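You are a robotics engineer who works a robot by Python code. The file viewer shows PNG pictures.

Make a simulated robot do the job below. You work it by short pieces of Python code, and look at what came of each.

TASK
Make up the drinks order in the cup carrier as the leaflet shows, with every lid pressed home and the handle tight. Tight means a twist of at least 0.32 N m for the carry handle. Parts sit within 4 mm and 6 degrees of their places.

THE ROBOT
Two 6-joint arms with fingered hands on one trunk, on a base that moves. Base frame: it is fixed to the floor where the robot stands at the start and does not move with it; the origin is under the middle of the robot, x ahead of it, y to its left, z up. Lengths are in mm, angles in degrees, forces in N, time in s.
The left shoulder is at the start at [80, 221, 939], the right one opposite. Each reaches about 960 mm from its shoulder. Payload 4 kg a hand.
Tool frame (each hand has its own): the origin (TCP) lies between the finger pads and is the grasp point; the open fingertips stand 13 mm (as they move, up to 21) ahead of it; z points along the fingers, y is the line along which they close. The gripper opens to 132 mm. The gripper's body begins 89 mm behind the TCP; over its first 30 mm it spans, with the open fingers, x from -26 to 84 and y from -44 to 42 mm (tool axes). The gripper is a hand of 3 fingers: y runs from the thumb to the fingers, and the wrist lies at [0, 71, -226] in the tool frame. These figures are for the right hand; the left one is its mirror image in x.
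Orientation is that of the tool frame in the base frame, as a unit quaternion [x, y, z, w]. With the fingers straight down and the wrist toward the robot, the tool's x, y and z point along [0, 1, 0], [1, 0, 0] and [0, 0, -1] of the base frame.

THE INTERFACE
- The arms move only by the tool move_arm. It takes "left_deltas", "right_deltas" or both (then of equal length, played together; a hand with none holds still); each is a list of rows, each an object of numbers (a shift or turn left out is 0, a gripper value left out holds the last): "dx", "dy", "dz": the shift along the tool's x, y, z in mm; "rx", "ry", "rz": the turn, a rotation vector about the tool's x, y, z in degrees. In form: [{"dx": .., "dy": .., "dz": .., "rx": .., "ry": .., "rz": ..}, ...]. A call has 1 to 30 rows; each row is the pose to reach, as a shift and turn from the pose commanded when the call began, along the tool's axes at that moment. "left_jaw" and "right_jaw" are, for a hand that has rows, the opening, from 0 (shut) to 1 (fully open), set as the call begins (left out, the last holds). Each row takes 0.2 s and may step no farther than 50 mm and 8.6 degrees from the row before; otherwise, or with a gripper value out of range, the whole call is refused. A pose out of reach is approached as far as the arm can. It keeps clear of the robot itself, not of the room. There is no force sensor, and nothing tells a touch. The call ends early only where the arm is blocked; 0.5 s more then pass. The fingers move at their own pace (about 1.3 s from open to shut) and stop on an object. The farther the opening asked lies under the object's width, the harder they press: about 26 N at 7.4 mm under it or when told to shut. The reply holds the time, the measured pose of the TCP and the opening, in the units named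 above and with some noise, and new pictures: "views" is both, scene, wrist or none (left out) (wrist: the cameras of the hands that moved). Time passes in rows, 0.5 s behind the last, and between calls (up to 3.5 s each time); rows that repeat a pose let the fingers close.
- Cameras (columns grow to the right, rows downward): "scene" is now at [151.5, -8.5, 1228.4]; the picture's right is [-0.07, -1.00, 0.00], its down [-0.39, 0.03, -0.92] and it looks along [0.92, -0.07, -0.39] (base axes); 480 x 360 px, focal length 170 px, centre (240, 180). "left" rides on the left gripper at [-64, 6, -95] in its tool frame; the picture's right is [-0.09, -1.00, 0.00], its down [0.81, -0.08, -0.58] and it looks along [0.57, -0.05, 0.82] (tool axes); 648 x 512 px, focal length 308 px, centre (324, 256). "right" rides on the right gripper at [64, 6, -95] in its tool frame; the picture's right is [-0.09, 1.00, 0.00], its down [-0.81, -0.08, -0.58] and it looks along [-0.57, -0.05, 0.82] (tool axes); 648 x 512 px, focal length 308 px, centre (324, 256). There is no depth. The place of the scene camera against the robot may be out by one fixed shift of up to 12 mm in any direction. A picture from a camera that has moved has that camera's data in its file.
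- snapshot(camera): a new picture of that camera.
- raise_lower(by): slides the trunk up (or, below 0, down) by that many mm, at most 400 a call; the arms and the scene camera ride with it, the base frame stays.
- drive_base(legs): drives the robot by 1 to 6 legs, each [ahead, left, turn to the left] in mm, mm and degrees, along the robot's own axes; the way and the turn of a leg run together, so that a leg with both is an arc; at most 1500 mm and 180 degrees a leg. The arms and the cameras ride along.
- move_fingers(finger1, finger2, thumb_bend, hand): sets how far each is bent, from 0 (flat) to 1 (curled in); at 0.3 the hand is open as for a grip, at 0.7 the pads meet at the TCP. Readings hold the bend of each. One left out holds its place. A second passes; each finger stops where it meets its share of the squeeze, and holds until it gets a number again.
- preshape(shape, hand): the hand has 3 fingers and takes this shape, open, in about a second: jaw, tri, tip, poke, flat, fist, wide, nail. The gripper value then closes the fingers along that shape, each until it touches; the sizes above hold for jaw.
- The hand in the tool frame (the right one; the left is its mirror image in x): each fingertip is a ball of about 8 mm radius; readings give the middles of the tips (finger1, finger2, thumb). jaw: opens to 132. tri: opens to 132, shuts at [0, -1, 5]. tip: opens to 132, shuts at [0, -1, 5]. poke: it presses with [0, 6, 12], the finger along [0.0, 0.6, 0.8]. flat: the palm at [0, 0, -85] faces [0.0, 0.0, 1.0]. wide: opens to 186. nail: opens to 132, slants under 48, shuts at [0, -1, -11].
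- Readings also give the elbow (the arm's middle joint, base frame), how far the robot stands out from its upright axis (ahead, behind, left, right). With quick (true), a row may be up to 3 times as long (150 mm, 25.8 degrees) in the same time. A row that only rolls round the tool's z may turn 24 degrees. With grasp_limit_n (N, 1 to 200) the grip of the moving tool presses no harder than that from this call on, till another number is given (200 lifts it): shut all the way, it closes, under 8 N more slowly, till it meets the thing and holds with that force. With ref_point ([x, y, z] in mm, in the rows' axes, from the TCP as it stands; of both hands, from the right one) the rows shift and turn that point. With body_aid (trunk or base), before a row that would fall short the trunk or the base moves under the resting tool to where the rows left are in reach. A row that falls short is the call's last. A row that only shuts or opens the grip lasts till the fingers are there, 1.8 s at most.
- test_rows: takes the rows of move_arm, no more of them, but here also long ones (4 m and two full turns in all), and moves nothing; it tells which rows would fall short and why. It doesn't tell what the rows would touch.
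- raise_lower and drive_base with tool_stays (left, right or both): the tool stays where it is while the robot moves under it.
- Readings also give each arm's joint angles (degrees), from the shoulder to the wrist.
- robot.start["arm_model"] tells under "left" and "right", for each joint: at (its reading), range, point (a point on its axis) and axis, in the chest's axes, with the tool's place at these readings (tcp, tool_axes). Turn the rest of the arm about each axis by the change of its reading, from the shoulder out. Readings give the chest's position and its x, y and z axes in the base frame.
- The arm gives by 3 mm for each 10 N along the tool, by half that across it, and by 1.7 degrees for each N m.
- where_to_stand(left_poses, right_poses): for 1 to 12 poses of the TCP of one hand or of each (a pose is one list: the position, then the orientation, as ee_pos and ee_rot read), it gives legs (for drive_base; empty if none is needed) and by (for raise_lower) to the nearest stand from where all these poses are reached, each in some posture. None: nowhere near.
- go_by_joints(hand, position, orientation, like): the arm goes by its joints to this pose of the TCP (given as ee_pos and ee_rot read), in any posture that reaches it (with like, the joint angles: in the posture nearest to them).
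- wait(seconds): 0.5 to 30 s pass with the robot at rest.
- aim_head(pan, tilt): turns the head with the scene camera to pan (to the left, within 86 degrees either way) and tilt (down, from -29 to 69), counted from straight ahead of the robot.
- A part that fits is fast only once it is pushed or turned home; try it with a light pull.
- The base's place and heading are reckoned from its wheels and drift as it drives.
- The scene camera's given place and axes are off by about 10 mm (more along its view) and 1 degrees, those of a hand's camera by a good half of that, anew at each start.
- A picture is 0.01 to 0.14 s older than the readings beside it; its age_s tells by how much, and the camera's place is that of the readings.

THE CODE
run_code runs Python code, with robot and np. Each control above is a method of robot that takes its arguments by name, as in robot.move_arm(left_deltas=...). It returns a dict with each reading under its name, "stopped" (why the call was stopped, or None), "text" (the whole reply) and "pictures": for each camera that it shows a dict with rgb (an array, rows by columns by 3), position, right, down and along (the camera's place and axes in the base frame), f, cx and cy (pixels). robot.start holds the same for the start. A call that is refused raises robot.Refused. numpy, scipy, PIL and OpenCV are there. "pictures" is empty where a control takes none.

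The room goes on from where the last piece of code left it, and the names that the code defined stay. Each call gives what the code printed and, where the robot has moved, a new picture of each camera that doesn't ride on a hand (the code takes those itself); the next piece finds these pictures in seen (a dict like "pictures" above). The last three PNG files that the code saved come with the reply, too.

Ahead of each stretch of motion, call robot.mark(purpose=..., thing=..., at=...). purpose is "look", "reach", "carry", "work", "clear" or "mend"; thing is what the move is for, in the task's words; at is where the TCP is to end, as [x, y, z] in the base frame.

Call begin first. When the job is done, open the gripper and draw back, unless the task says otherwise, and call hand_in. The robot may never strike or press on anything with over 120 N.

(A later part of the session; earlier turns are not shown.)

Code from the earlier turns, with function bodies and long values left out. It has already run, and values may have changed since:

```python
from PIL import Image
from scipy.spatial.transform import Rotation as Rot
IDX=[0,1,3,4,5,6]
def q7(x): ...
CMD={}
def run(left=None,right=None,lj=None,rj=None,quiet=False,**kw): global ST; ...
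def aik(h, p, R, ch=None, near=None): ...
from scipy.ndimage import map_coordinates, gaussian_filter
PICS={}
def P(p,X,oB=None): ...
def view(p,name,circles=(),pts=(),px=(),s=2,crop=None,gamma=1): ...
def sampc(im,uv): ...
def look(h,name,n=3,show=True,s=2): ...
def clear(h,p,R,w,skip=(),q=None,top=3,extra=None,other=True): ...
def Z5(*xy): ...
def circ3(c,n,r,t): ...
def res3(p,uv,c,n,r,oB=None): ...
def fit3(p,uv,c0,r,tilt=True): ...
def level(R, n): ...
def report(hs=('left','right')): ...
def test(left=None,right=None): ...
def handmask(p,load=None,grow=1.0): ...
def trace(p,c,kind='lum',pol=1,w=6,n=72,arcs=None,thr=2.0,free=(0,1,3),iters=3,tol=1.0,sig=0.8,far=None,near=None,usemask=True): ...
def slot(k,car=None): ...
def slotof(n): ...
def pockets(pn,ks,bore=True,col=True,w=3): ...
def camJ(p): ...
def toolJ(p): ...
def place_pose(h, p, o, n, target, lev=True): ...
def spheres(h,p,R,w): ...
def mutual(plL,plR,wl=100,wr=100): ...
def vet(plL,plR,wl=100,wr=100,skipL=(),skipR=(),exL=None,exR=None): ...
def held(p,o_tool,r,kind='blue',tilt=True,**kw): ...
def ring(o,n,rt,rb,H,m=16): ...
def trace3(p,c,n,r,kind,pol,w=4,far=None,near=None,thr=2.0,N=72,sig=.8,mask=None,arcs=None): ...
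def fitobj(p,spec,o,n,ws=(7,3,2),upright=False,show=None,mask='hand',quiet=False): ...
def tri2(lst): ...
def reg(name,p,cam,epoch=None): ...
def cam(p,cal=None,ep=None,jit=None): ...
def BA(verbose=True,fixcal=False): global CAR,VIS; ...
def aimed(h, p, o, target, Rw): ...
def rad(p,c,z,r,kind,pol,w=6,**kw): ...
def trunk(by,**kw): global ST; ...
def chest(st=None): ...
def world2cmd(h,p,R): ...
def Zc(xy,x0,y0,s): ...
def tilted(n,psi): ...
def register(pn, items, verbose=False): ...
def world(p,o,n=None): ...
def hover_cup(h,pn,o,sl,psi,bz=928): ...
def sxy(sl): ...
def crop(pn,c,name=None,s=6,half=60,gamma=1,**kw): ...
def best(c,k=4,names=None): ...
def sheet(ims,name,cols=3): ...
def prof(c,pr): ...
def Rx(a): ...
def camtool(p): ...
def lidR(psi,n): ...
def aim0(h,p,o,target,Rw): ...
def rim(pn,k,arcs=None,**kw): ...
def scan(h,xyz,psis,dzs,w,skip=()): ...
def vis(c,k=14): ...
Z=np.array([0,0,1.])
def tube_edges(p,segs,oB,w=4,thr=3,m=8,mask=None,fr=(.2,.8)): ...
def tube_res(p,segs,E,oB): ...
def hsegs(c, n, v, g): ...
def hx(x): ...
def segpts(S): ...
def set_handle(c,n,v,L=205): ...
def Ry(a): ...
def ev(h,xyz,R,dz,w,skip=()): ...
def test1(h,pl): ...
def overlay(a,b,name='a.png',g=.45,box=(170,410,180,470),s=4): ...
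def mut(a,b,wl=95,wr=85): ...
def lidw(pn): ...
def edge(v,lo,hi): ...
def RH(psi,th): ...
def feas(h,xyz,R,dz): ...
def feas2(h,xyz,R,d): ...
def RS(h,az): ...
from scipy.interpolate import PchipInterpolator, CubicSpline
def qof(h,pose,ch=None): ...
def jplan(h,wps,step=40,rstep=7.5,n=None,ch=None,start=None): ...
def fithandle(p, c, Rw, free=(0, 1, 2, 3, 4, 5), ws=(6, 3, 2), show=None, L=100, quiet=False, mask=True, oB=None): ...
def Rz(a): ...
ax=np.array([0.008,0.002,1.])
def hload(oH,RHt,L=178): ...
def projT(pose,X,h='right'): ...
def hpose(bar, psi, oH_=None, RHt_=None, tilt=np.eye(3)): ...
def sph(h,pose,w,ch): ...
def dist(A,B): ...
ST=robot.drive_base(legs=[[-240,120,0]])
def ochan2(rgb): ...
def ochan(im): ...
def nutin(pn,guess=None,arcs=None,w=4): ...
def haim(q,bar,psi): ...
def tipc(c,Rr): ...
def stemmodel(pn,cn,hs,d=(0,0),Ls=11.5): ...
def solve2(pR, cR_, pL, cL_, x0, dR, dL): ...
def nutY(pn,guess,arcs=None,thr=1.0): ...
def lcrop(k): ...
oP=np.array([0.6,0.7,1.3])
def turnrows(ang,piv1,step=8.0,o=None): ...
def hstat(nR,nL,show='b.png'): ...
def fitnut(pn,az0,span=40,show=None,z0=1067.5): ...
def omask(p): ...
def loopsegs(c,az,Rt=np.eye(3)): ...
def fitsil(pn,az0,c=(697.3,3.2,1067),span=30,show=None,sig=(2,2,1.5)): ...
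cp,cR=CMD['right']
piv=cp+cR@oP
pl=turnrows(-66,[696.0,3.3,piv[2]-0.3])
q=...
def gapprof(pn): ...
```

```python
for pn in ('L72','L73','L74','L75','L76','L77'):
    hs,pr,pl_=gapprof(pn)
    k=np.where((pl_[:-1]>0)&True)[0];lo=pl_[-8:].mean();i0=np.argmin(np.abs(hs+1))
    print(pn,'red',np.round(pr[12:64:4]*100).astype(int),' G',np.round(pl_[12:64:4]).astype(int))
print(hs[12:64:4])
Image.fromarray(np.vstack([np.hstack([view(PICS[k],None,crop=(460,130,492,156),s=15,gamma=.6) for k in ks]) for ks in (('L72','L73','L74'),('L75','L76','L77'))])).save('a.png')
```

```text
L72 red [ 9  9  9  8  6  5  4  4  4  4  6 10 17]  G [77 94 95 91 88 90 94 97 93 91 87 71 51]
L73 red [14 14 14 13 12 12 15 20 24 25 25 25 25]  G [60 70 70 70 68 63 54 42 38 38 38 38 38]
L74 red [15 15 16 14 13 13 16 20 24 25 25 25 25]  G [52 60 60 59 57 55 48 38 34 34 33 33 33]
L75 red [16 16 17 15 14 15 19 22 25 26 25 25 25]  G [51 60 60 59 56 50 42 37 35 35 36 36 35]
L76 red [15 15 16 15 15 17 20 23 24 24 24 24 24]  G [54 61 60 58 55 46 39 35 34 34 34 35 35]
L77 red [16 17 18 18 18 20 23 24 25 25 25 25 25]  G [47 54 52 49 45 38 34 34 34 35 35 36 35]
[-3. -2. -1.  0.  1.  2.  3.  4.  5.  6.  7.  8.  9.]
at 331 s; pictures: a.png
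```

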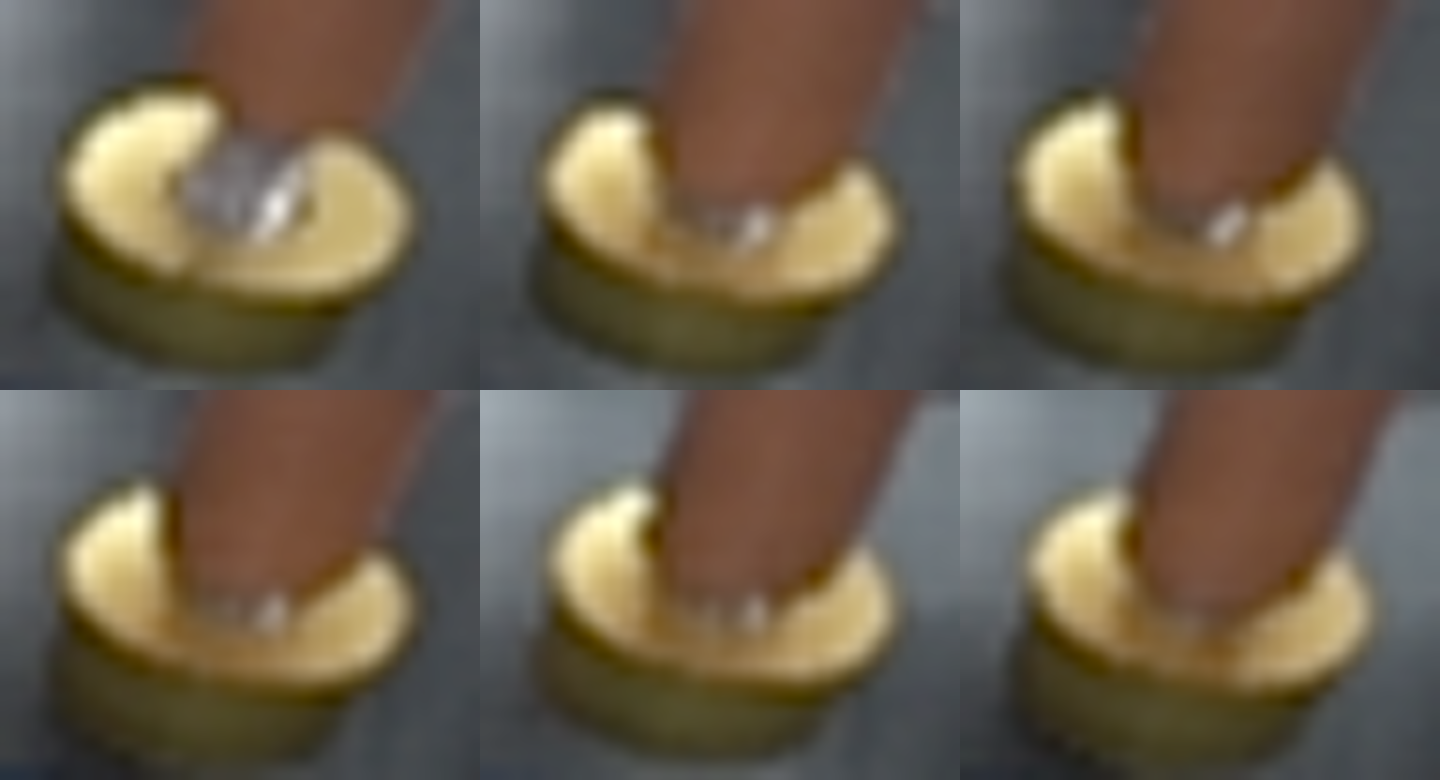

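```python
AX=np.array([697.5,3.3]);OFF=np.array([1.3,0.1,-2.6])
def HP(psi,pitch,ds=0,dz=0,zb=1066.0):
    R_=RH(psi,pitch);s=np.array([np.cos(np.radians(psi)),np.sin(np.radians(psi)),0])
    return (np.r_[AX,zb]+s*ds+[0,0,dz]-R_@np.array([0.6,0.3,2.8])-OFF,R_)
def swing(W,step=8.0,mm=14):
    W=np.array(W,float);d=np.r_[0,np.cumsum(np.maximum(np.hypot(np.diff(W[:,0]),np.diff(W[:,1]))/step,np.hypot(np.diff(W[:,2]),np.diff(W[:,3]))/mm))]
    sp=PchipInterpolator(d,W);u=np.linspace(0,d[-1],400);V=sp(u)
    c=np.r_[0,np.cumsum(np.maximum(np.hypot(np.diff(V[:,0]),np.diff(V[:,1]))/step,np.hypot(np.diff(V[:,2]),np.diff(V[:,3]))/mm))]
    n=int(np.ceil(c[-1]+.9));v=np.ones(n);v[0]=.6;v[-1]=.5
    return sp(np.interp(np.cumsum(v)/v.sum()*c[-1],c,u))
def handle_at(az,zb=1066.0): set_handle(np.r_[AX,zb],Z,Rz(az)[:,0],165)
handle_at(-28.7)
cp,cR=CMD['right'];print(cp,HP(-122,39.9)[0],np.degrees(Rot.from_matrix(cR@HP(-122,39.9)[1].T).as_rotvec()))
W=[(-122,39.9,0,0),(-120,34,-10,14),(-106,31,-29,36),(-60,39,-37,38),(0,46,-37,36),(46,45,-34,35),(60,40,-15,18),(61.3,39,0,0)]
V=swing(W);pl=[HP(*v) for v in V]
for v,(p_,R_) in zip(V,pl):
    qq=aik('right',p_,R_);print(np.round(v),None if qq is None else np.round(qq[IDX]),clear('right',p_+OFF,R_,47,('table',),None,1)[0])
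print(vet(None,pl,wl=95,wr=47))
```

```text
[ 696.21    4.78 1067.76] [ 696.76    5.24 1070.56] [-0.23 -0.13  0.08]
[-121.   37.   -5.    7.] [-27.  50.  35.   1. -82. 157.] (17.2, 'hl0', 'fingerT')
[-119.   33.  -13.   18.] [-27.  47.  43.   3. -84. 155.] (21.8, 'hl0', 'fingerT')
[-114.   32.  -22.   28.] [-28.  46.  46.   4. -85. 150.] (29.2, 'hl0', 'fingerT')
[-106.   31.  -29.   36.] [-29.  46.  49.   5. -87. 144.] (36.2, 'hl0', 'fingerT')
[-98.  31. -32.  37.] [-30.  44.  51.   6. -89. 137.] (37.1, 'hl0', 'fingerT')
[-91.  33. -34.  37.] [-31.  43.  53.   6. -91. 131.] (38.2, 'hl0', 'fingerT')
[-83.  34. -35.  38.] [-33.  42.  55.   5. -94. 125.] (38.0, 'hl0', 'thumbT')
[-75.  36. -36.  38.] [-34.  40.  58.   4. -96. 118.] (33.3, 'hl0', 'thumbT')
[-68.  38. -37.  38.] [-35.  38.  62.   2. -99. 112.] (28.1, 'hl0', 'thumbT')
[-60.  39. -37.  38.] [ -36.   35.   66.    1. -101.  105.] (23.0, 'hl0', 'thumbT')
[-52.  40. -37.  38.] [ -37.   32.   71.   -0. -103.   98.] (18.1, 'hl0', 'thumbT')
[-44.  41. -37.  38.] [ -38.   29.   76.   -1. -105.   90.] (13.9, 'hl0', 'thumbT')
[-37.  43. -37.  37.] [ -38.   26.   80.   -3. -106.   82.] (10.7, 'hl0', 'thumbT')
[-29.  44. -37.  37.] [ -38.   23.   85.   -4. -107.   74.] (9.1, 'hl0', 'thumbT')
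[-21.  45. -37.  37.] [ -38.   20.   89.   -5. -107.   66.] (9.5, 'hl0', 'thumbT')
[-13.  45. -37.  36.] [ -37.   17.   93.   -5. -107.   57.] (11.7, 'hl0', 'thumbT')
[ -5.  46. -37.  36.] [ -36.   14.   97.   -5. -107.   48.] (15.3, 'hl0', 'thumbT')
[  3.  46. -37.  36.] [ -34.   12.  100.   -4. -107.   39.] (20.0, 'hl0', 'thumbT')
[ 10.  46. -37.  36.] [ -31.   10.  102.   -3. -107.   29.] (25.0, 'hl0', 'thumbT')
[ 18.  46. -37.  36.] [ -29.    9.  104.   -2. -107.   19.] (30.1, 'hl0', 'thumbT')
[ 26.  46. -36.  36.] [ -26.    8.  104.   -1. -107.    8.] (34.5, 'hl0', 'thumbT')
[ 34.  45. -35.  35.] [ -23.    8.  104.    0. -107.   -2.] (37.9, 'hl0', 'thumbT')
[ 42.  45. -35.  35.] [ -21.    9.  104.    1. -108.  -12.] (40.1, 'hl0', 'thumbT')
[ 50.  44. -32.  33.] [ -18.   11.  101.    2. -108.  -22.] (39.6, 'hl0', 'thumbT')
[ 57.  42. -23.  26.] [ -18.   14.   96.    1. -109.  -30.] (30.5, 'hl0', 'fingerT')
[ 60.  40. -13.  16.] [ -18.   17.   91.   -0. -108.  -34.] (22.0, 'hl0', 'fingerT')
[61. 39. -4.  5.] [ -19.   18.   88.   -1. -107.  -34.] (17.3, 'hl0', 'fingerT')
[61. 39. -0. -0.] [ -19.   18.   86.   -1. -106.  -34.] (16.8, 'hl0', 'fingerT')
right rows 28 worst err 0.0 min margin 6.0
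right clearance [(11.6, 'hl0', 'thumbT', 13), (11.6, 'hl1', 'thumbT', 13), (28.8, 'hl2', 'fingerT', 27), (29.8, 'hl3', 'thumbT', 27)]
between arms (np.float64(24.7), 8)
right hand would fall short: row 26, 27, 28 (row 26: joint 6 at its end (1 is at the shoulder); short by 7.0 mm and 161.0 degrees; another posture of the arm reaches the last pose; with body_aid the robot looks for a place from which the rows are in reach)
right fingertips at the last pose, as now bent (base frame): [[691.0, 16.0, 1072.0], [713.0, 6.0, 1072.0], [693.0, -6.0, 1058.0]]
False
at 331 s; pictures: scene
```

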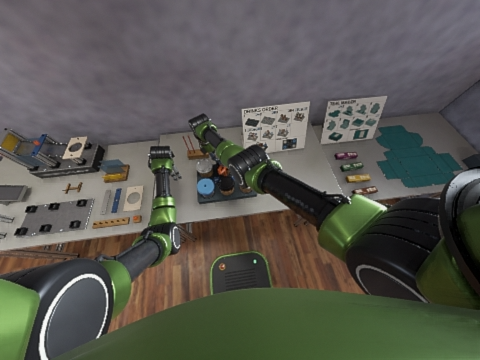

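```python
def to_rows(h,poses,base=None):
    p0,R0_=base or CMD[h];rows=[];last=np.zeros(3)
    for p,R in poses:
        d=R0_.T@(p-p0);rv=np.degrees(Rot.from_matrix(R0_.T@R).as_rotvec());m=np.linalg.norm(rv)
        if m>90:
            alt=rv*(1-360/m)
            if np.linalg.norm(alt-last)<np.linalg.norm(rv-last): rv=alt
        last=rv;rows.append(dict(dx=float(d[0]),dy=float(d[1]),dz=float(d[2]),rx=float(rv[0]),ry=float(rv[1]),rz=float(rv[2])))
    return rows
W=[(-122,39.9,0,0),(-120,34,-10,14),(-106,29,-28,38),(-65,33,-34,43),(-25,43,-38,42),(5,46,-37,38),(46,45,-34,35),(60,40,-15,18),(61.3,39,0,0)]
V=swing(W);cp,cR=CMD['right'];pl=[(cp+[0,0,2],cR)]+[HP(*v) for v in V]
print(len(pl),min(clear('right',p_+OFF,R_,47,('table',),None,1)[0] for p_,R_ in pl))
rw=to_rows('right',pl);rv=np.array([[r['rx'],r['ry'],r['rz']] for r in rw]);print(np.linalg.norm(np.diff(rv,axis=0),axis=1).max())
ok=vet(None,pl,wl=95,wr=47)
if ok:
    robot.mark(purpose='reach',thing='carry handle, new grip for the next stroke',at=[697.0,3.0,1068.0])
    run(None,pl[:20],rj=0.36);run(None,pl[20:])
    q=look('right','R106',show=False);cH,azH=fitsil('R106',151.3,show='b.png');print(q['tips'].tolist())
```

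```text
29 (13.8, 'hl0', 'thumbT')
8.304999499949325
right rows 29 worst err 0.0 min margin 6.0
right clearance [(16.1, 'hl0', 'thumbT', 0), (16.5, 'hl1', 'thumbT', 14), (27.5, 'hl3', 'thumbT', 0), (27.9, 'hl4', 'thumbT', 0)]
between arms (np.float64(35.7), 9)
right cmd [ 657.9    -4.24 1107.92] d cam [ 0.98 -1.38 -1.53] d rd [-0.   -1.16 -2.32] rot d [-0.21 -0.01 -0.25] [-0.16  0.16 -0.21] w 47.7 q [ -31.7    9.8  102.9   -3.3 -107.5   29.4]
right cmd [ 695.77    1.16 1070.59] d cam [ 2.5  -0.69 -2.95] d rd [ 2.63  0.74 -3.09] rot d [-0.17 -0.2  -0.28] [-0.21 -0.26 -0.28] w 47.7 q [ -19.1   17.9   87.3   -0.9 -105.8  -33.5]
R106 bar [ 696.58    3.22 1066.63] az 151.5 hand x az 151.0 lag 0.5 in tool [2.81 0.61 1.77]
[[11.3, 31.4, 4.5], [-12.2, 32.0, 5.4], [0.0, -33.7, 3.7]]
at 338 s; pictures: scene, b.png
```

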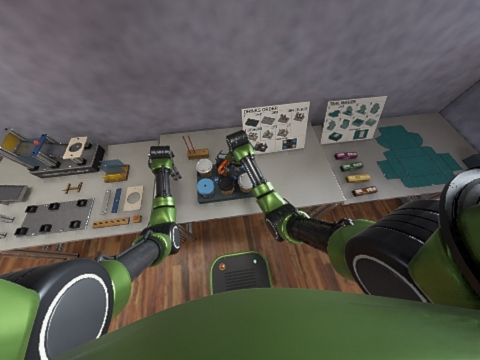

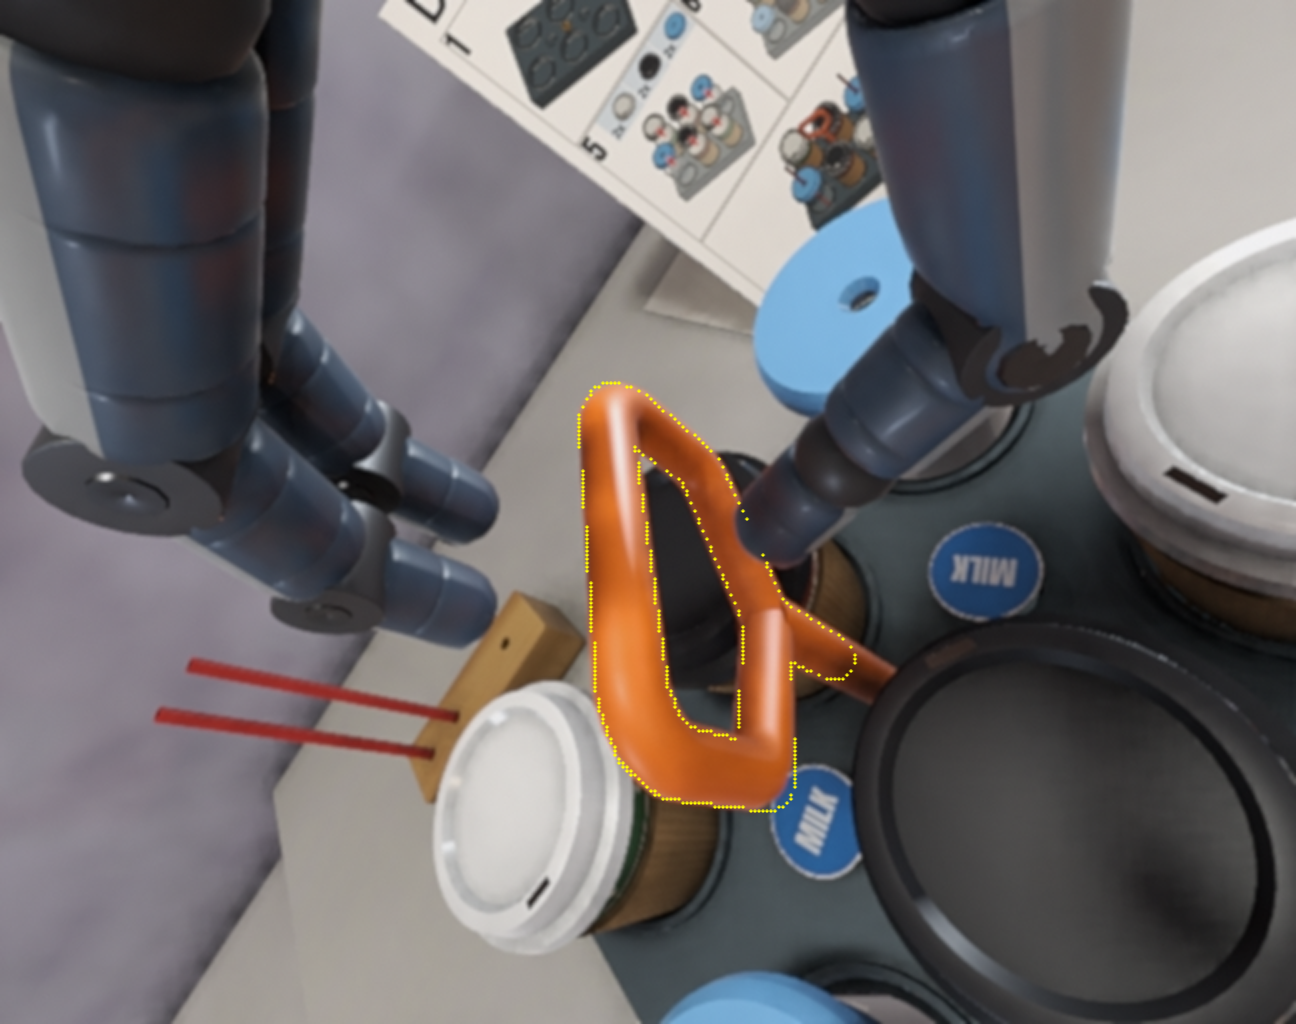

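```python
run(None,[CMD['right']],rj=0.0);print(ST['right_fingertips'])
q=look('right','R107',show=False);cH,azH=fitsil('R107',151.3,span=8);t,R=q['tool'];oP=R.T@(cH-t)-[0.3,0,0]
cp,cR=CMD['right'];piv=cp+cR@oP;print(piv)
robot.mark(purpose='work',thing='carry handle',at=[697.0,3.0,1066.0])
pl=turnrows(-100,[695.8,3.3,piv[2]-1.2]);print(len(pl),test1('right',pl))
run(None,pl)
q=look('right','R108',show=False);ql=look('left','L78',show=False)
cH,azH=fitsil('R108',60,show='b.png',c=(697.3,3.2,1065.5));print(q['tips'].tolist())
for pn in ('L77','L78'):
    hs,pr,pl_=gapprof(pn);print(pn,'red',np.round(pr[12:50:4]*100).astype(int),' G',np.round(pl_[12:50:4]).astype(int))
Image.fromarray(np.hstack([lcrop(k) for k in ('L74','L77','L78')])).save('a.png')
```

```text
right cmd [ 695.77    1.16 1070.59] d cam [ 2.37 -0.46 -3.49] d rd [ 2.13 -0.26 -3.09] rot d [-0.19 -0.18 -0.31] [-0.18 -0.15 -0.25] w 8.5 q [ -19.1   17.9   87.3   -0.9 -105.7  -33.5]
[[12.6, 12.9, 4.9], [-12.2, 10.1, 5.1], [-0.3, -13.2, 3.3]]
R107 bar [ 696.78    3.28 1066.6 ] az 151.4 hand x az 151.0 lag 0.4 in tool [2.44 0.94 1.38]
[ 694.66    3.6  1070.11]
14 ok
right cmd [ 693.21    2.63 1069.39] d cam [ 1.77  0.5  -2.68] d rd [ 2.29  0.17 -3.49] rot d [-0.41 -0.17 -0.17] [-0.25 -0.06 -0.02] w 9.0 q [ -32.9   26.4   74.1    0.6 -100.7   80.6]
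R108 bar [ 697.89    4.12 1065.64] az 53.5 hand x az 51.1 lag 2.4 in tool [2.61 0.6  1.87]
[[11.3, 11.3, 5.3], [-11.2, 13.0, 3.8], [0.7, -11.2, 3.3]]
L77 red [16 17 18 18 18 20 23 24 25 25]  G [47 54 52 49 45 38 34 34 34 35]
L78 red [16 17 18 18 19 22 23 24 24 24]  G [51 56 54 51 45 37 33 32 32 33]
at 344 s; pictures: scene, b.png, a.png
```

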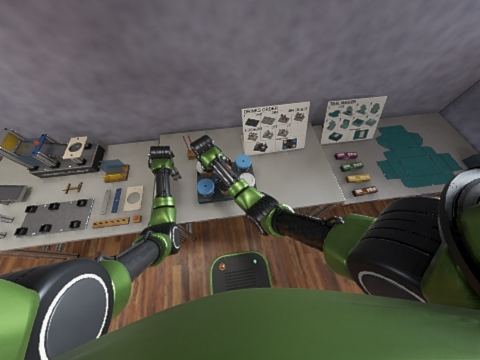

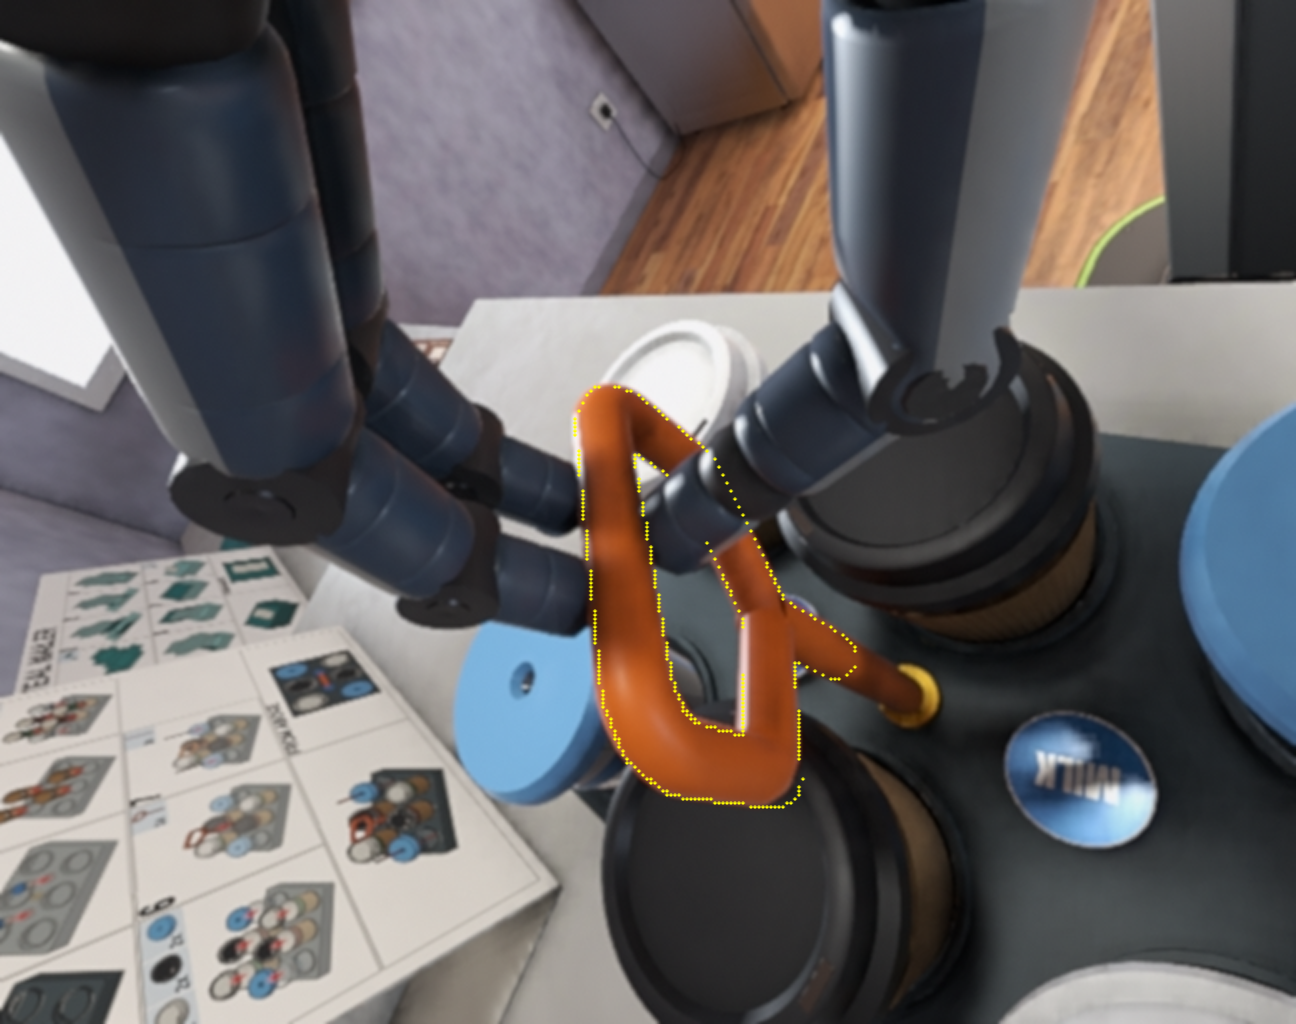

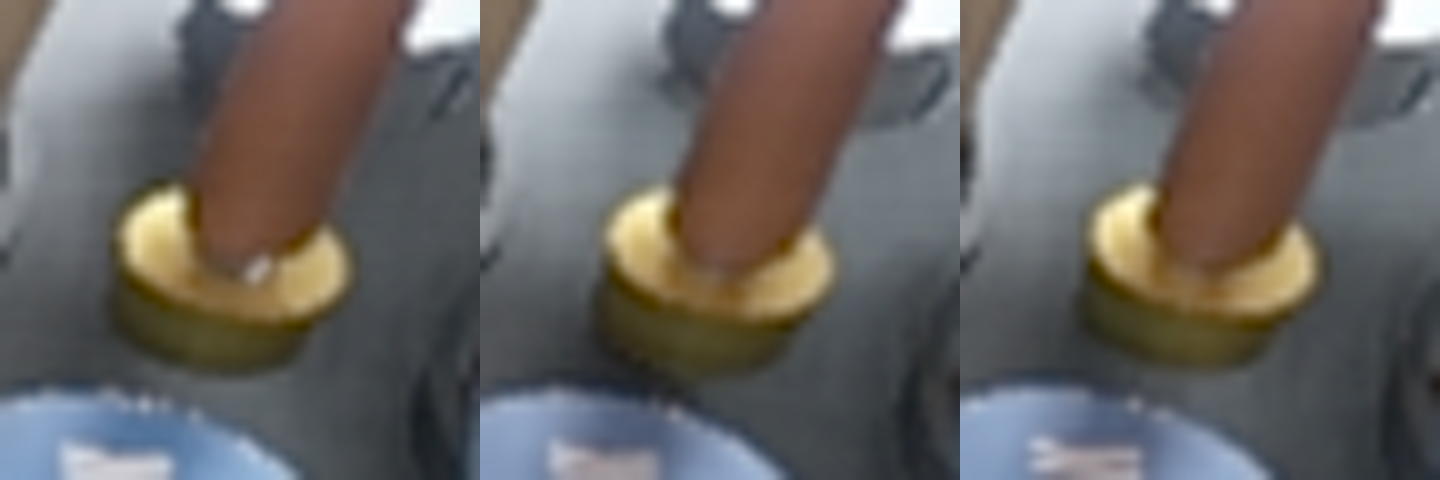

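```python
def step(ang,nR,nL,az,dz=-0.2,show='b.png'):
    global cH,azH
    cp,cR=CMD['right'];piv=cp+cR@oP;pl=turnrows(ang,[695.8,3.3,piv[2]+dz])
    if test1('right',pl)!='ok': print('not ok',test1('right',pl));return 99
    run(None,pl)
    q=look('right',nR,show=False);ql=look('left',nL,show=False)
    cH,azH=fitsil(nR,az,show=show,c=(697.3,3.2,1065.3));print(q['tips'].tolist(),ST['right_grip_width'])
    hs,pr,pl_=gapprof(nL);print(nL,'red',np.round(pr[12:50:4]*100).astype(int),' G',np.round(pl_[12:50:4]).astype(int))
    R=q['tool'][1];return (azH-np.degrees(np.arctan2(R[1,0],R[0,0]))+90)%180-90
lag=step(-42,'R109','L79',azH-42+15)
if lag<6: lag=step(-43,'R110','L80',azH-43+15)
Image.fromarray(np.hstack([lcrop(k) for k in ('L78','L79','L80') if k in PICS])).save('a.png')
```

```text
right cmd [ 693.43    4.53 1069.19] d cam [ 1.66  0.36 -1.36] d rd [ 1.57 -0.13 -3.09] rot d [-0.29  0.22 -0.33] [-0.39  0.21 -0.38] w 9.0 q [-31.8  38.7  53.6   0.7 -91.9 121.6]
R109 bar [ 696.8     4.28 1068.72] az 11.4 hand x az 9.0 lag 2.4 in tool [ 1.6   1.24 -0.15]
[[11.3, 11.3, 5.3], [-11.2, 13.0, 3.8], [0.7, -11.2, 3.3]] 9.0
L79 red [17 18 19 19 20 22 23 24 24 24]  G [50 54 51 48 42 35 33 32 32 33]
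right cmd [ 694.9     5.82 1068.99] d cam [ 1.36  0.44 -2.97] d rd [ 2.2  -1.52 -2.59] rot d [-0.27 -0.02 -0.18] [-0.25 -0.12 -0.28] w 9.0 q [-27.3  51.1  30.5   0.  -80.6 159.9]
R110 bar [ 697.05    3.63 1065.87] az -31.2 hand x az -33.9 lag 2.7 in tool [2.12 1.26 1.22]
[[11.3, 11.3, 5.3], [-11.6, 11.6, 4.4], [0.7, -11.2, 3.3]] 9.0
L80 red [17 18 20 20 20 22 23 24 24 24]  G [52 59 56 53 47 40 36 35 35 35]
at 348 s; pictures: scene, b.png, a.png
```

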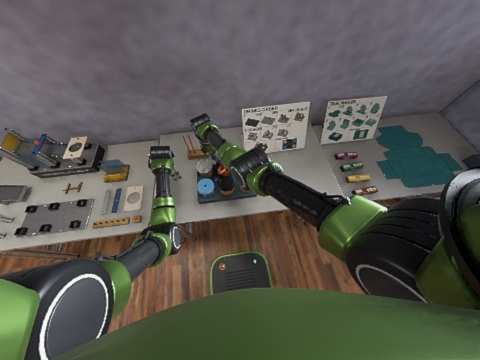

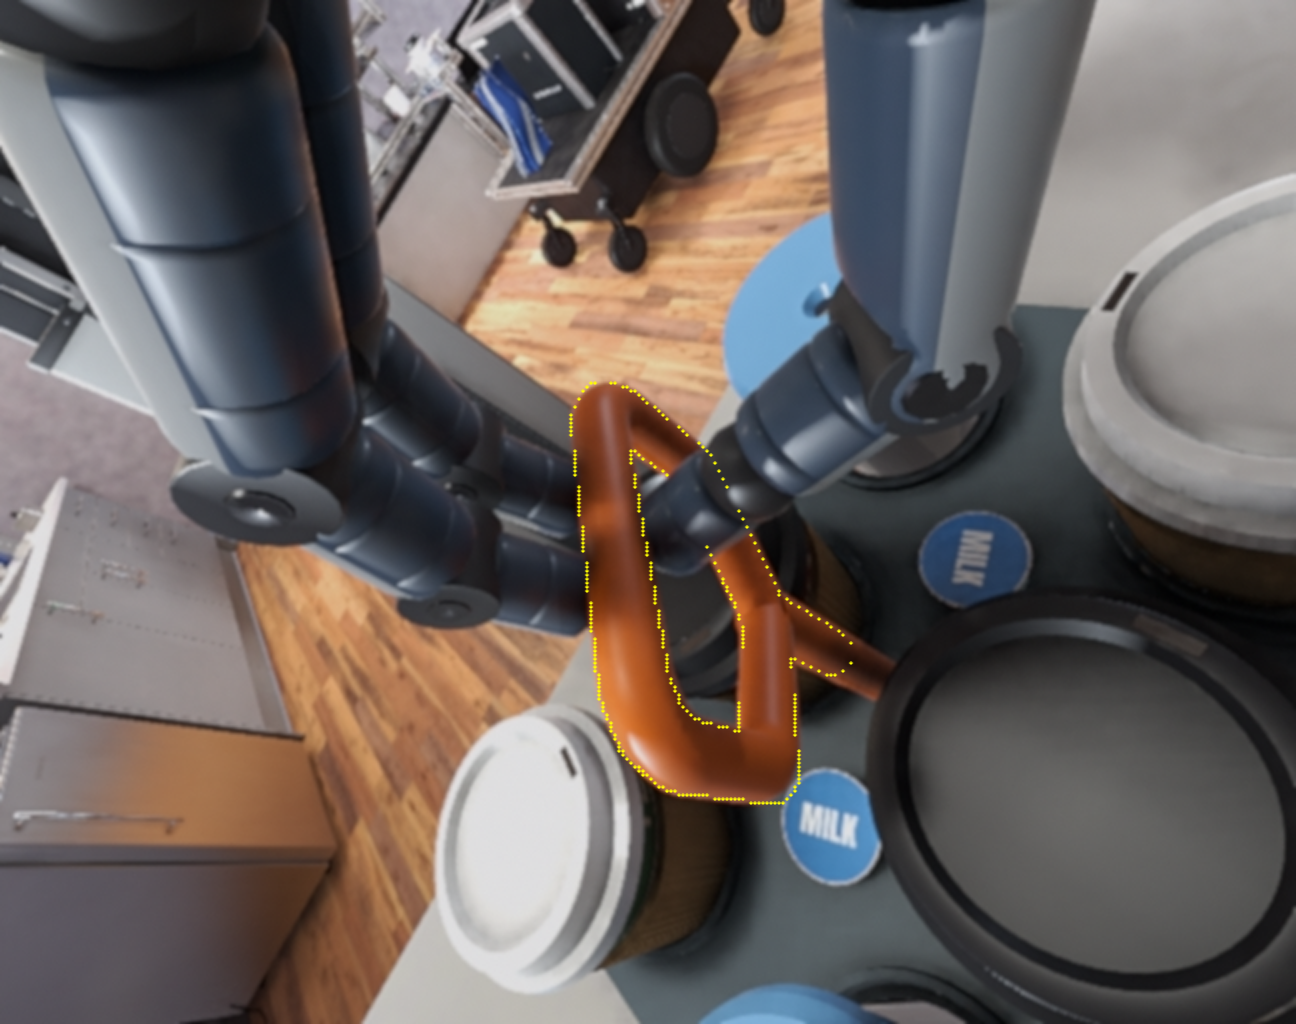

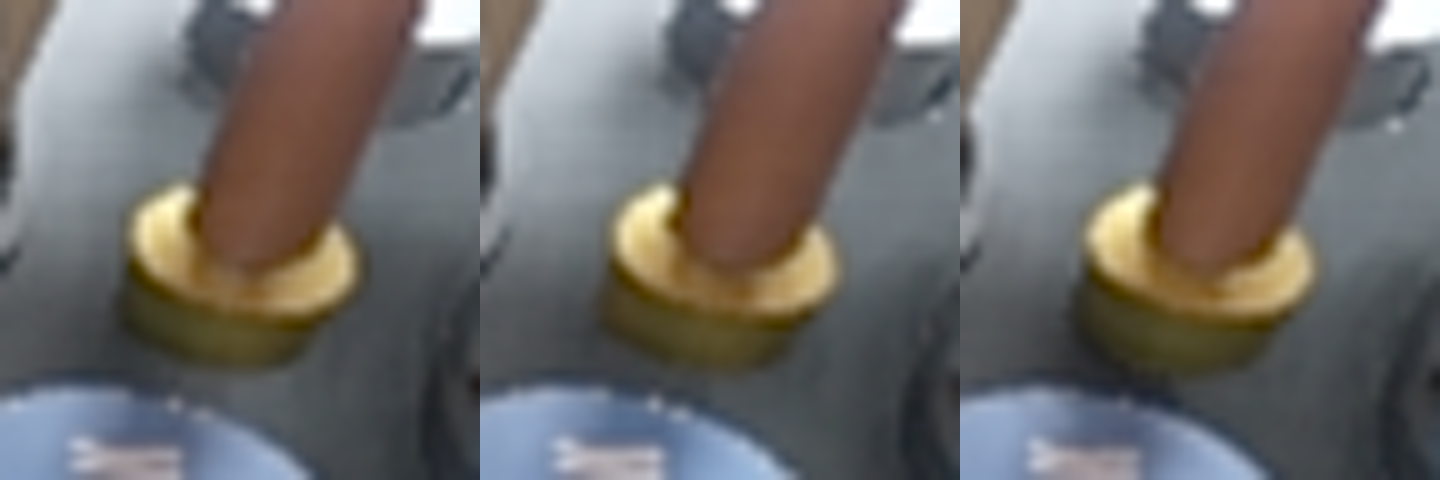

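```python
def regrip(az):
    handle_at(az,1065.3);ps=az+90
    W=[(ps-182.5,39,0,0),(ps-180,34,-10,14),(-107,29,-28,38),(-65,33,-34,43),(-25,43,-38,42),(5,46,-37,38),(ps-15,45,-34,35),(ps-1.3,40,-15,18),(ps,39,0,0)]
    V=swing(W);cp,cR=CMD['right'];sh=np.array([-1.0,0.9,0.6]);pl=[(cp+[0,0,.8],cR)]+[(HP(*v,zb=1065.3)[0]+sh*min(1,i/20),HP(*v)[1]) for i,v in enumerate(V)]
    print(len(pl),min(clear('right',p_+OFF,R_,47,('table',),None,1)[0] for p_,R_ in pl))
    if len(pl)<=30 and vet(None,pl,wl=95,wr=47):
        robot.mark(purpose='reach',thing='carry handle, new grip for the next stroke',at=[697.0,3.0,1067.0])
        return run(None,pl,rj=0.36)
if regrip(-31.2):
    q=look('right','R111',show=False);cH,azH=fitsil('R111',148.8,show='b.png',span=10,c=(697.3,3.2,1065.3))
```

```text
29 (15.0, 'hl0', 'thumbT')
right rows 29 worst err 0.0 min margin 5.8
right clearance [(15.8, 'hl0', 'thumbT', 0), (17.6, 'hl1', 'thumbT', 14), (27.9, 'hl3', 'thumbT', 0), (29.9, 'hl4', 'thumbT', 0)]
between arms (np.float64(35.2), 9)
right cmd [ 694.68    2.08 1070.49] d cam [ 1.48 -1.35 -1.23] d rd [-0.08 -0.88 -1.19] rot d [ 0.07 -0.1  -0.11] [-0.1  -0.13  0.  ] w 47.1 q [ -19.4   17.4   88.2   -0.6 -106.1  -30.7]
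R111 bar [ 696.97    3.72 1066.47] az 149.1 hand x az 148.7 lag 0.4 in tool [0.86 0.55 4.04]
at 356 s; pictures: scene, b.png
```

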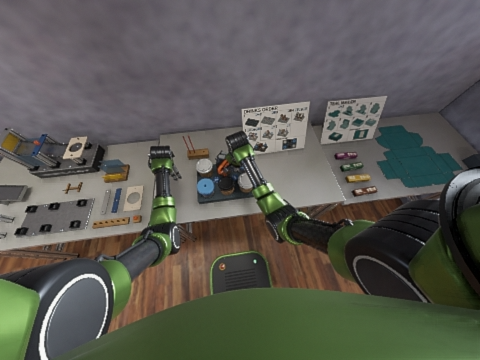

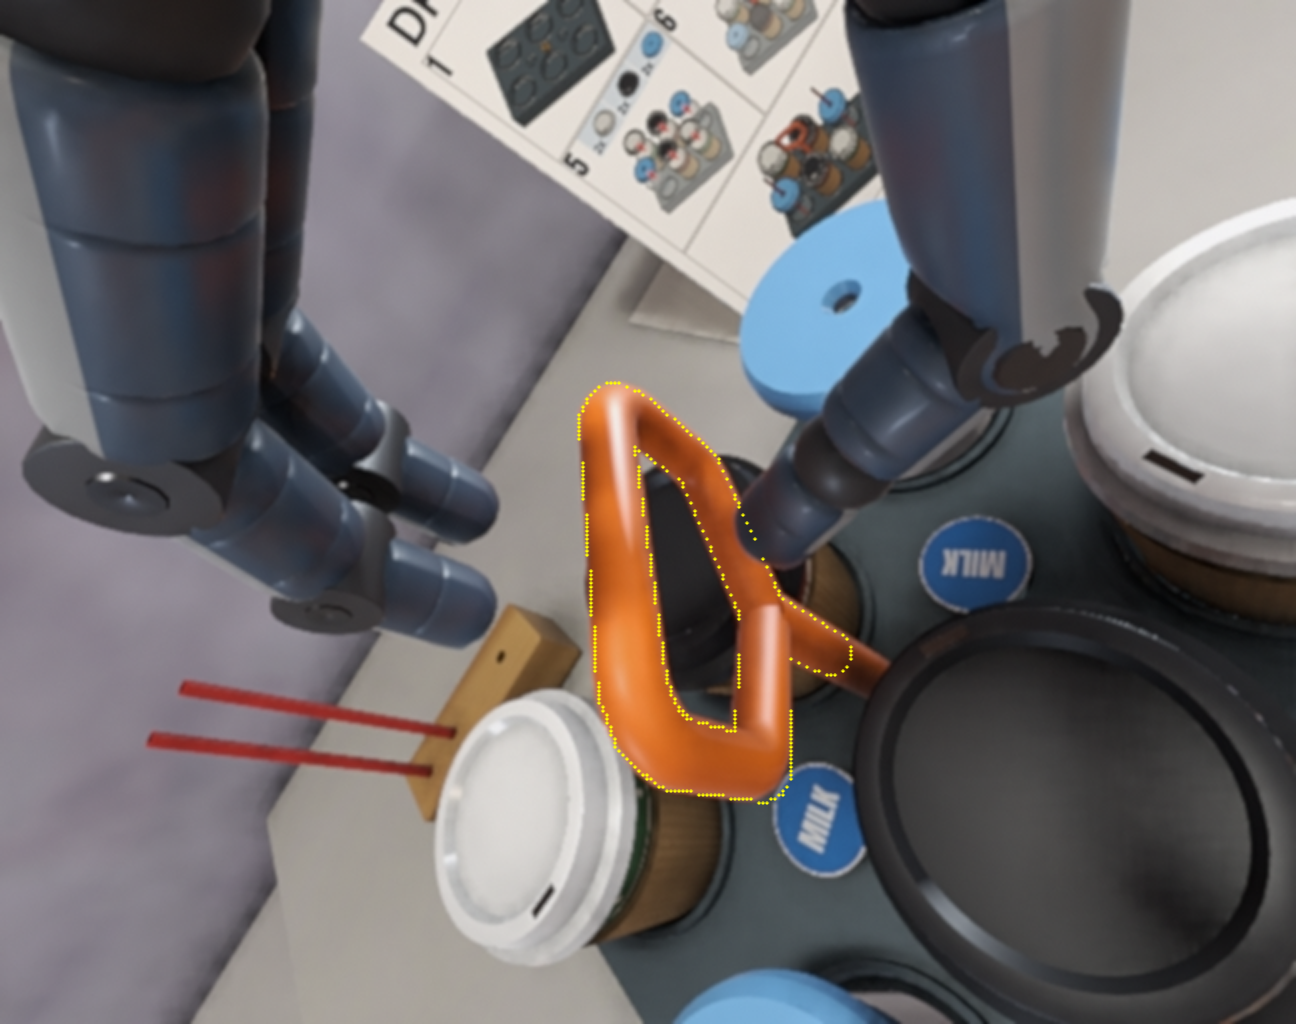

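```python
run(None,[CMD['right']],rj=0.0);print(ST['right_fingertips'])
oP=np.array([0.7,0.7,3.3])
robot.mark(purpose='work',thing='carry handle',at=[697.0,3.0,1066.0])
lag=step(-48,'R112','L81',149.1-48+15,dz=-1.2)
if lag<6: lag=step(-45,'R113','L82',azH-45+15)
Image.fromarray(np.hstack([lcrop(k) for k in ('L80','L81','L82') if k in PICS])).save('a.png')
```

```text
right cmd [ 694.68    2.08 1070.49] d cam [ 1.64 -1.04 -1.67] d rd [ 0.12 -0.58 -1.59] rot d [ 0.07 -0.07 -0.1 ] [-0.09 -0.09 -0.1 ] w 9.2 q [ -19.4   17.4   88.1   -0.6 -106.1  -30.7]
[[11.8, 11.1, 5.5], [-11.5, 12.4, 5.8], [-0.2, -13.1, 3.4]]
right cmd [ 693.36    2.12 1069.29] d cam [ 1.64  1.08 -1.42] d rd [ 1.14  0.58 -2.19] rot d [-0.38 -0.37 -0.04] [-0.41 -0.48 -0.03] w 9.8 q [ -28.1   16.8   88.7   -0.1 -106.1   26.1]
R112 bar [ 697.61    4.68 1066.12] az 103.9 hand x az 100.8 lag 3.2 in tool [0.98 1.1  3.15]
[[11.8, 11.1, 5.5], [-11.5, 12.4, 5.8], [0.6, -12.0, 3.7]] 9.8
L81 red [18 19 21 22 22 24 24 24 24 24]  G [46 51 48 45 41 36 35 35 36 36]
right cmd [ 693.24    4.19 1069.09] d cam [ 1.86  0.66 -1.01] d rd [ 2.86  0.01 -2.29] rot d [-0.58 -0.1  -0.24] [-0.5  -0.21 -0.33] w 9.8 q [ -33.    25.6   75.6    0.4 -101.4   76.2]
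R113 bar [ 697.8     4.24 1065.35] az 58.1 hand x az 55.6 lag 2.5 in tool [1.04 0.27 3.73]
[[11.8, 11.1, 5.5], [-11.5, 12.4, 5.8], [0.6, -12.0, 3.7]] 9.8
L82 red [16 17 18 19 21 24 24 24 24 24]  G [55 62 59 54 44 36 33 33 33 34]
at 362 s; pictures: scene, b.png, a.png
```

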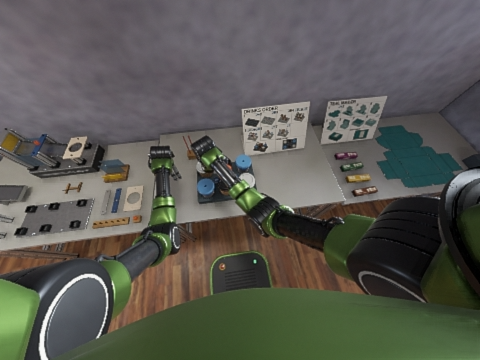

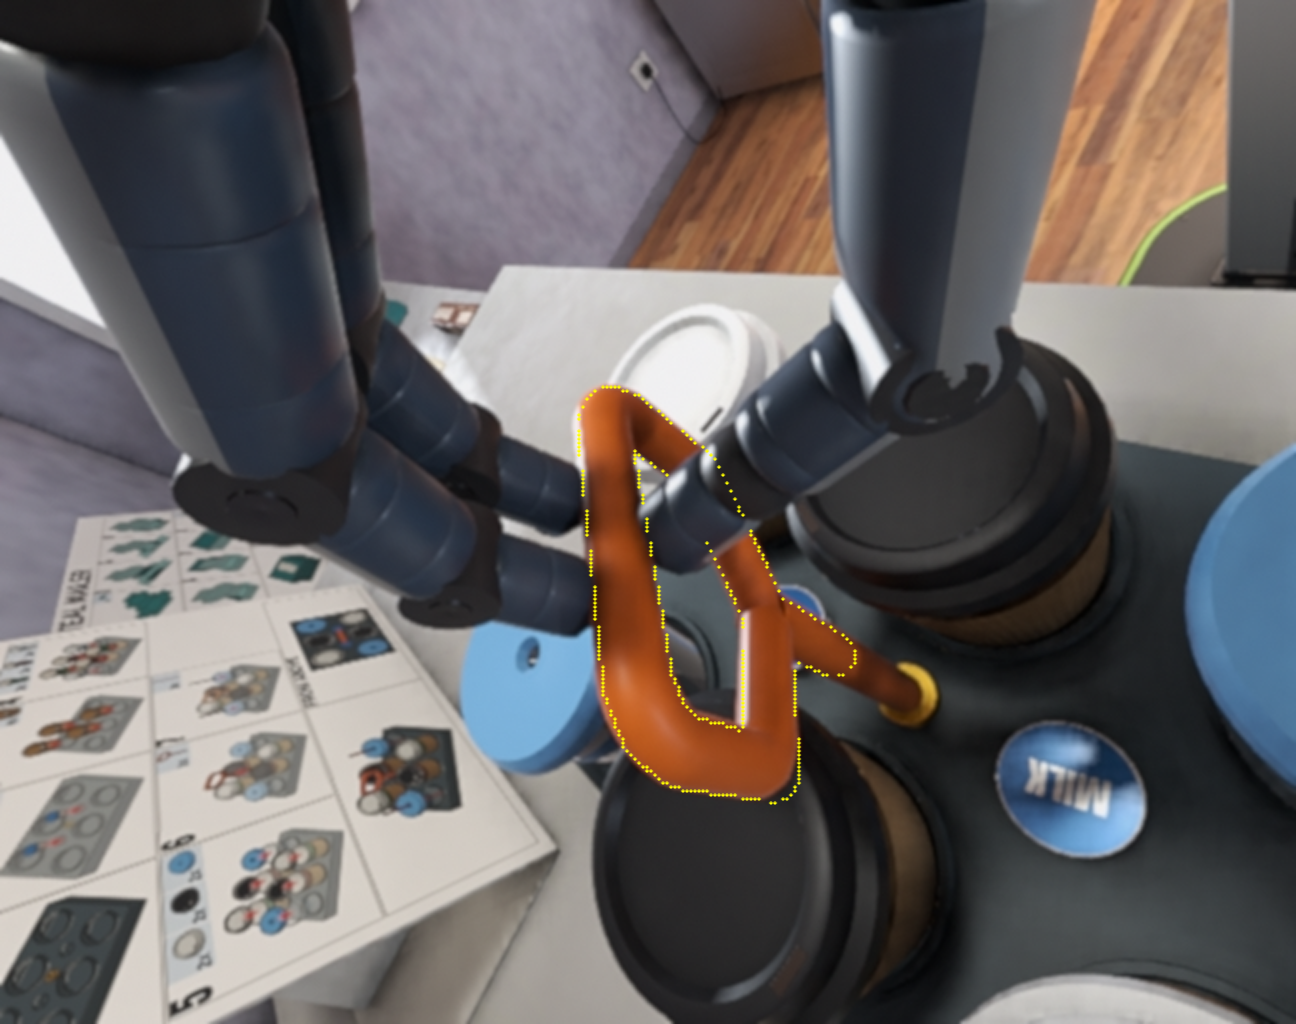

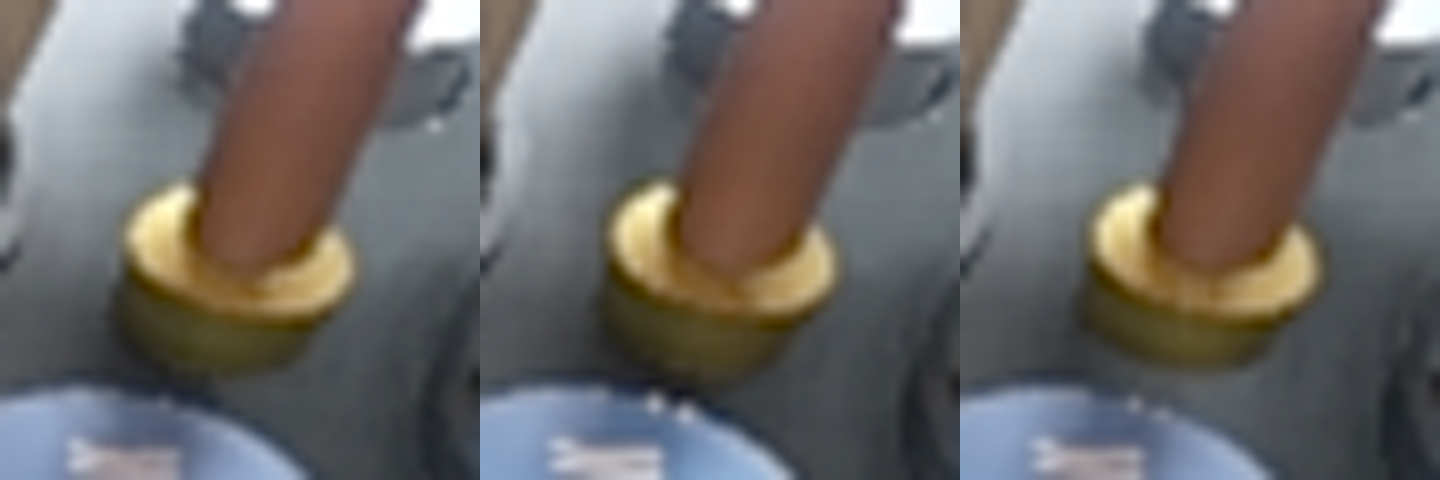

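```python
lag=step(-45,'R114','L83',azH-45+15)
if lag<6: lag=step(-45,'R115','L84',azH-45+15)
Image.fromarray(np.hstack([lcrop(k) for k in ('L82','L83','L84') if k in PICS])).save('a.png')
```

```text
right cmd [ 694.62    5.74 1068.89] d cam [ 2.12  0.19 -0.71] d rd [ 1.68 -0.54 -1.59] rot d [-0.52  0.19 -0.41] [-0.57  0.03 -0.24] w 9.8 q [-32.   38.8  53.4   0.5 -92.  120.3]
R114 bar [ 697.11    4.36 1067.78] az 12.6 hand x az 10.4 lag 2.2 in tool [0.08 0.99 1.33]
[[11.8, 11.1, 5.5], [-11.5, 12.4, 5.8], [0.6, -12.0, 3.7]] 9.8
L83 red [16 19 21 21 23 23 24 24 24 24]  G [43 47 45 42 37 35 34 35 35 35]
right cmd [ 696.69    5.86 1068.69] d cam [ 1.41  1.22 -0.61] d rd [ 2.11  0.04 -2.09] rot d [-0.25  0.16 -0.36] [-0.24  0.21 -0.3 ] w 9.1 q [-27.1  52.7  27.4   0.1 -79.3 160.4]
R115 bar [ 696.99    4.09 1066.17] az -32.0 hand x az -34.6 lag 2.6 in tool [0.78 1.19 3.44]
[[11.8, 11.1, 5.5], [-11.5, 12.4, 5.8], [0.6, -12.0, 3.7]] 9.1
L84 red [18 20 23 23 24 24 25 24 25 25]  G [42 45 41 38 35 33 34 34 34 34]
at 366 s; pictures: scene, b.png, a.png
```

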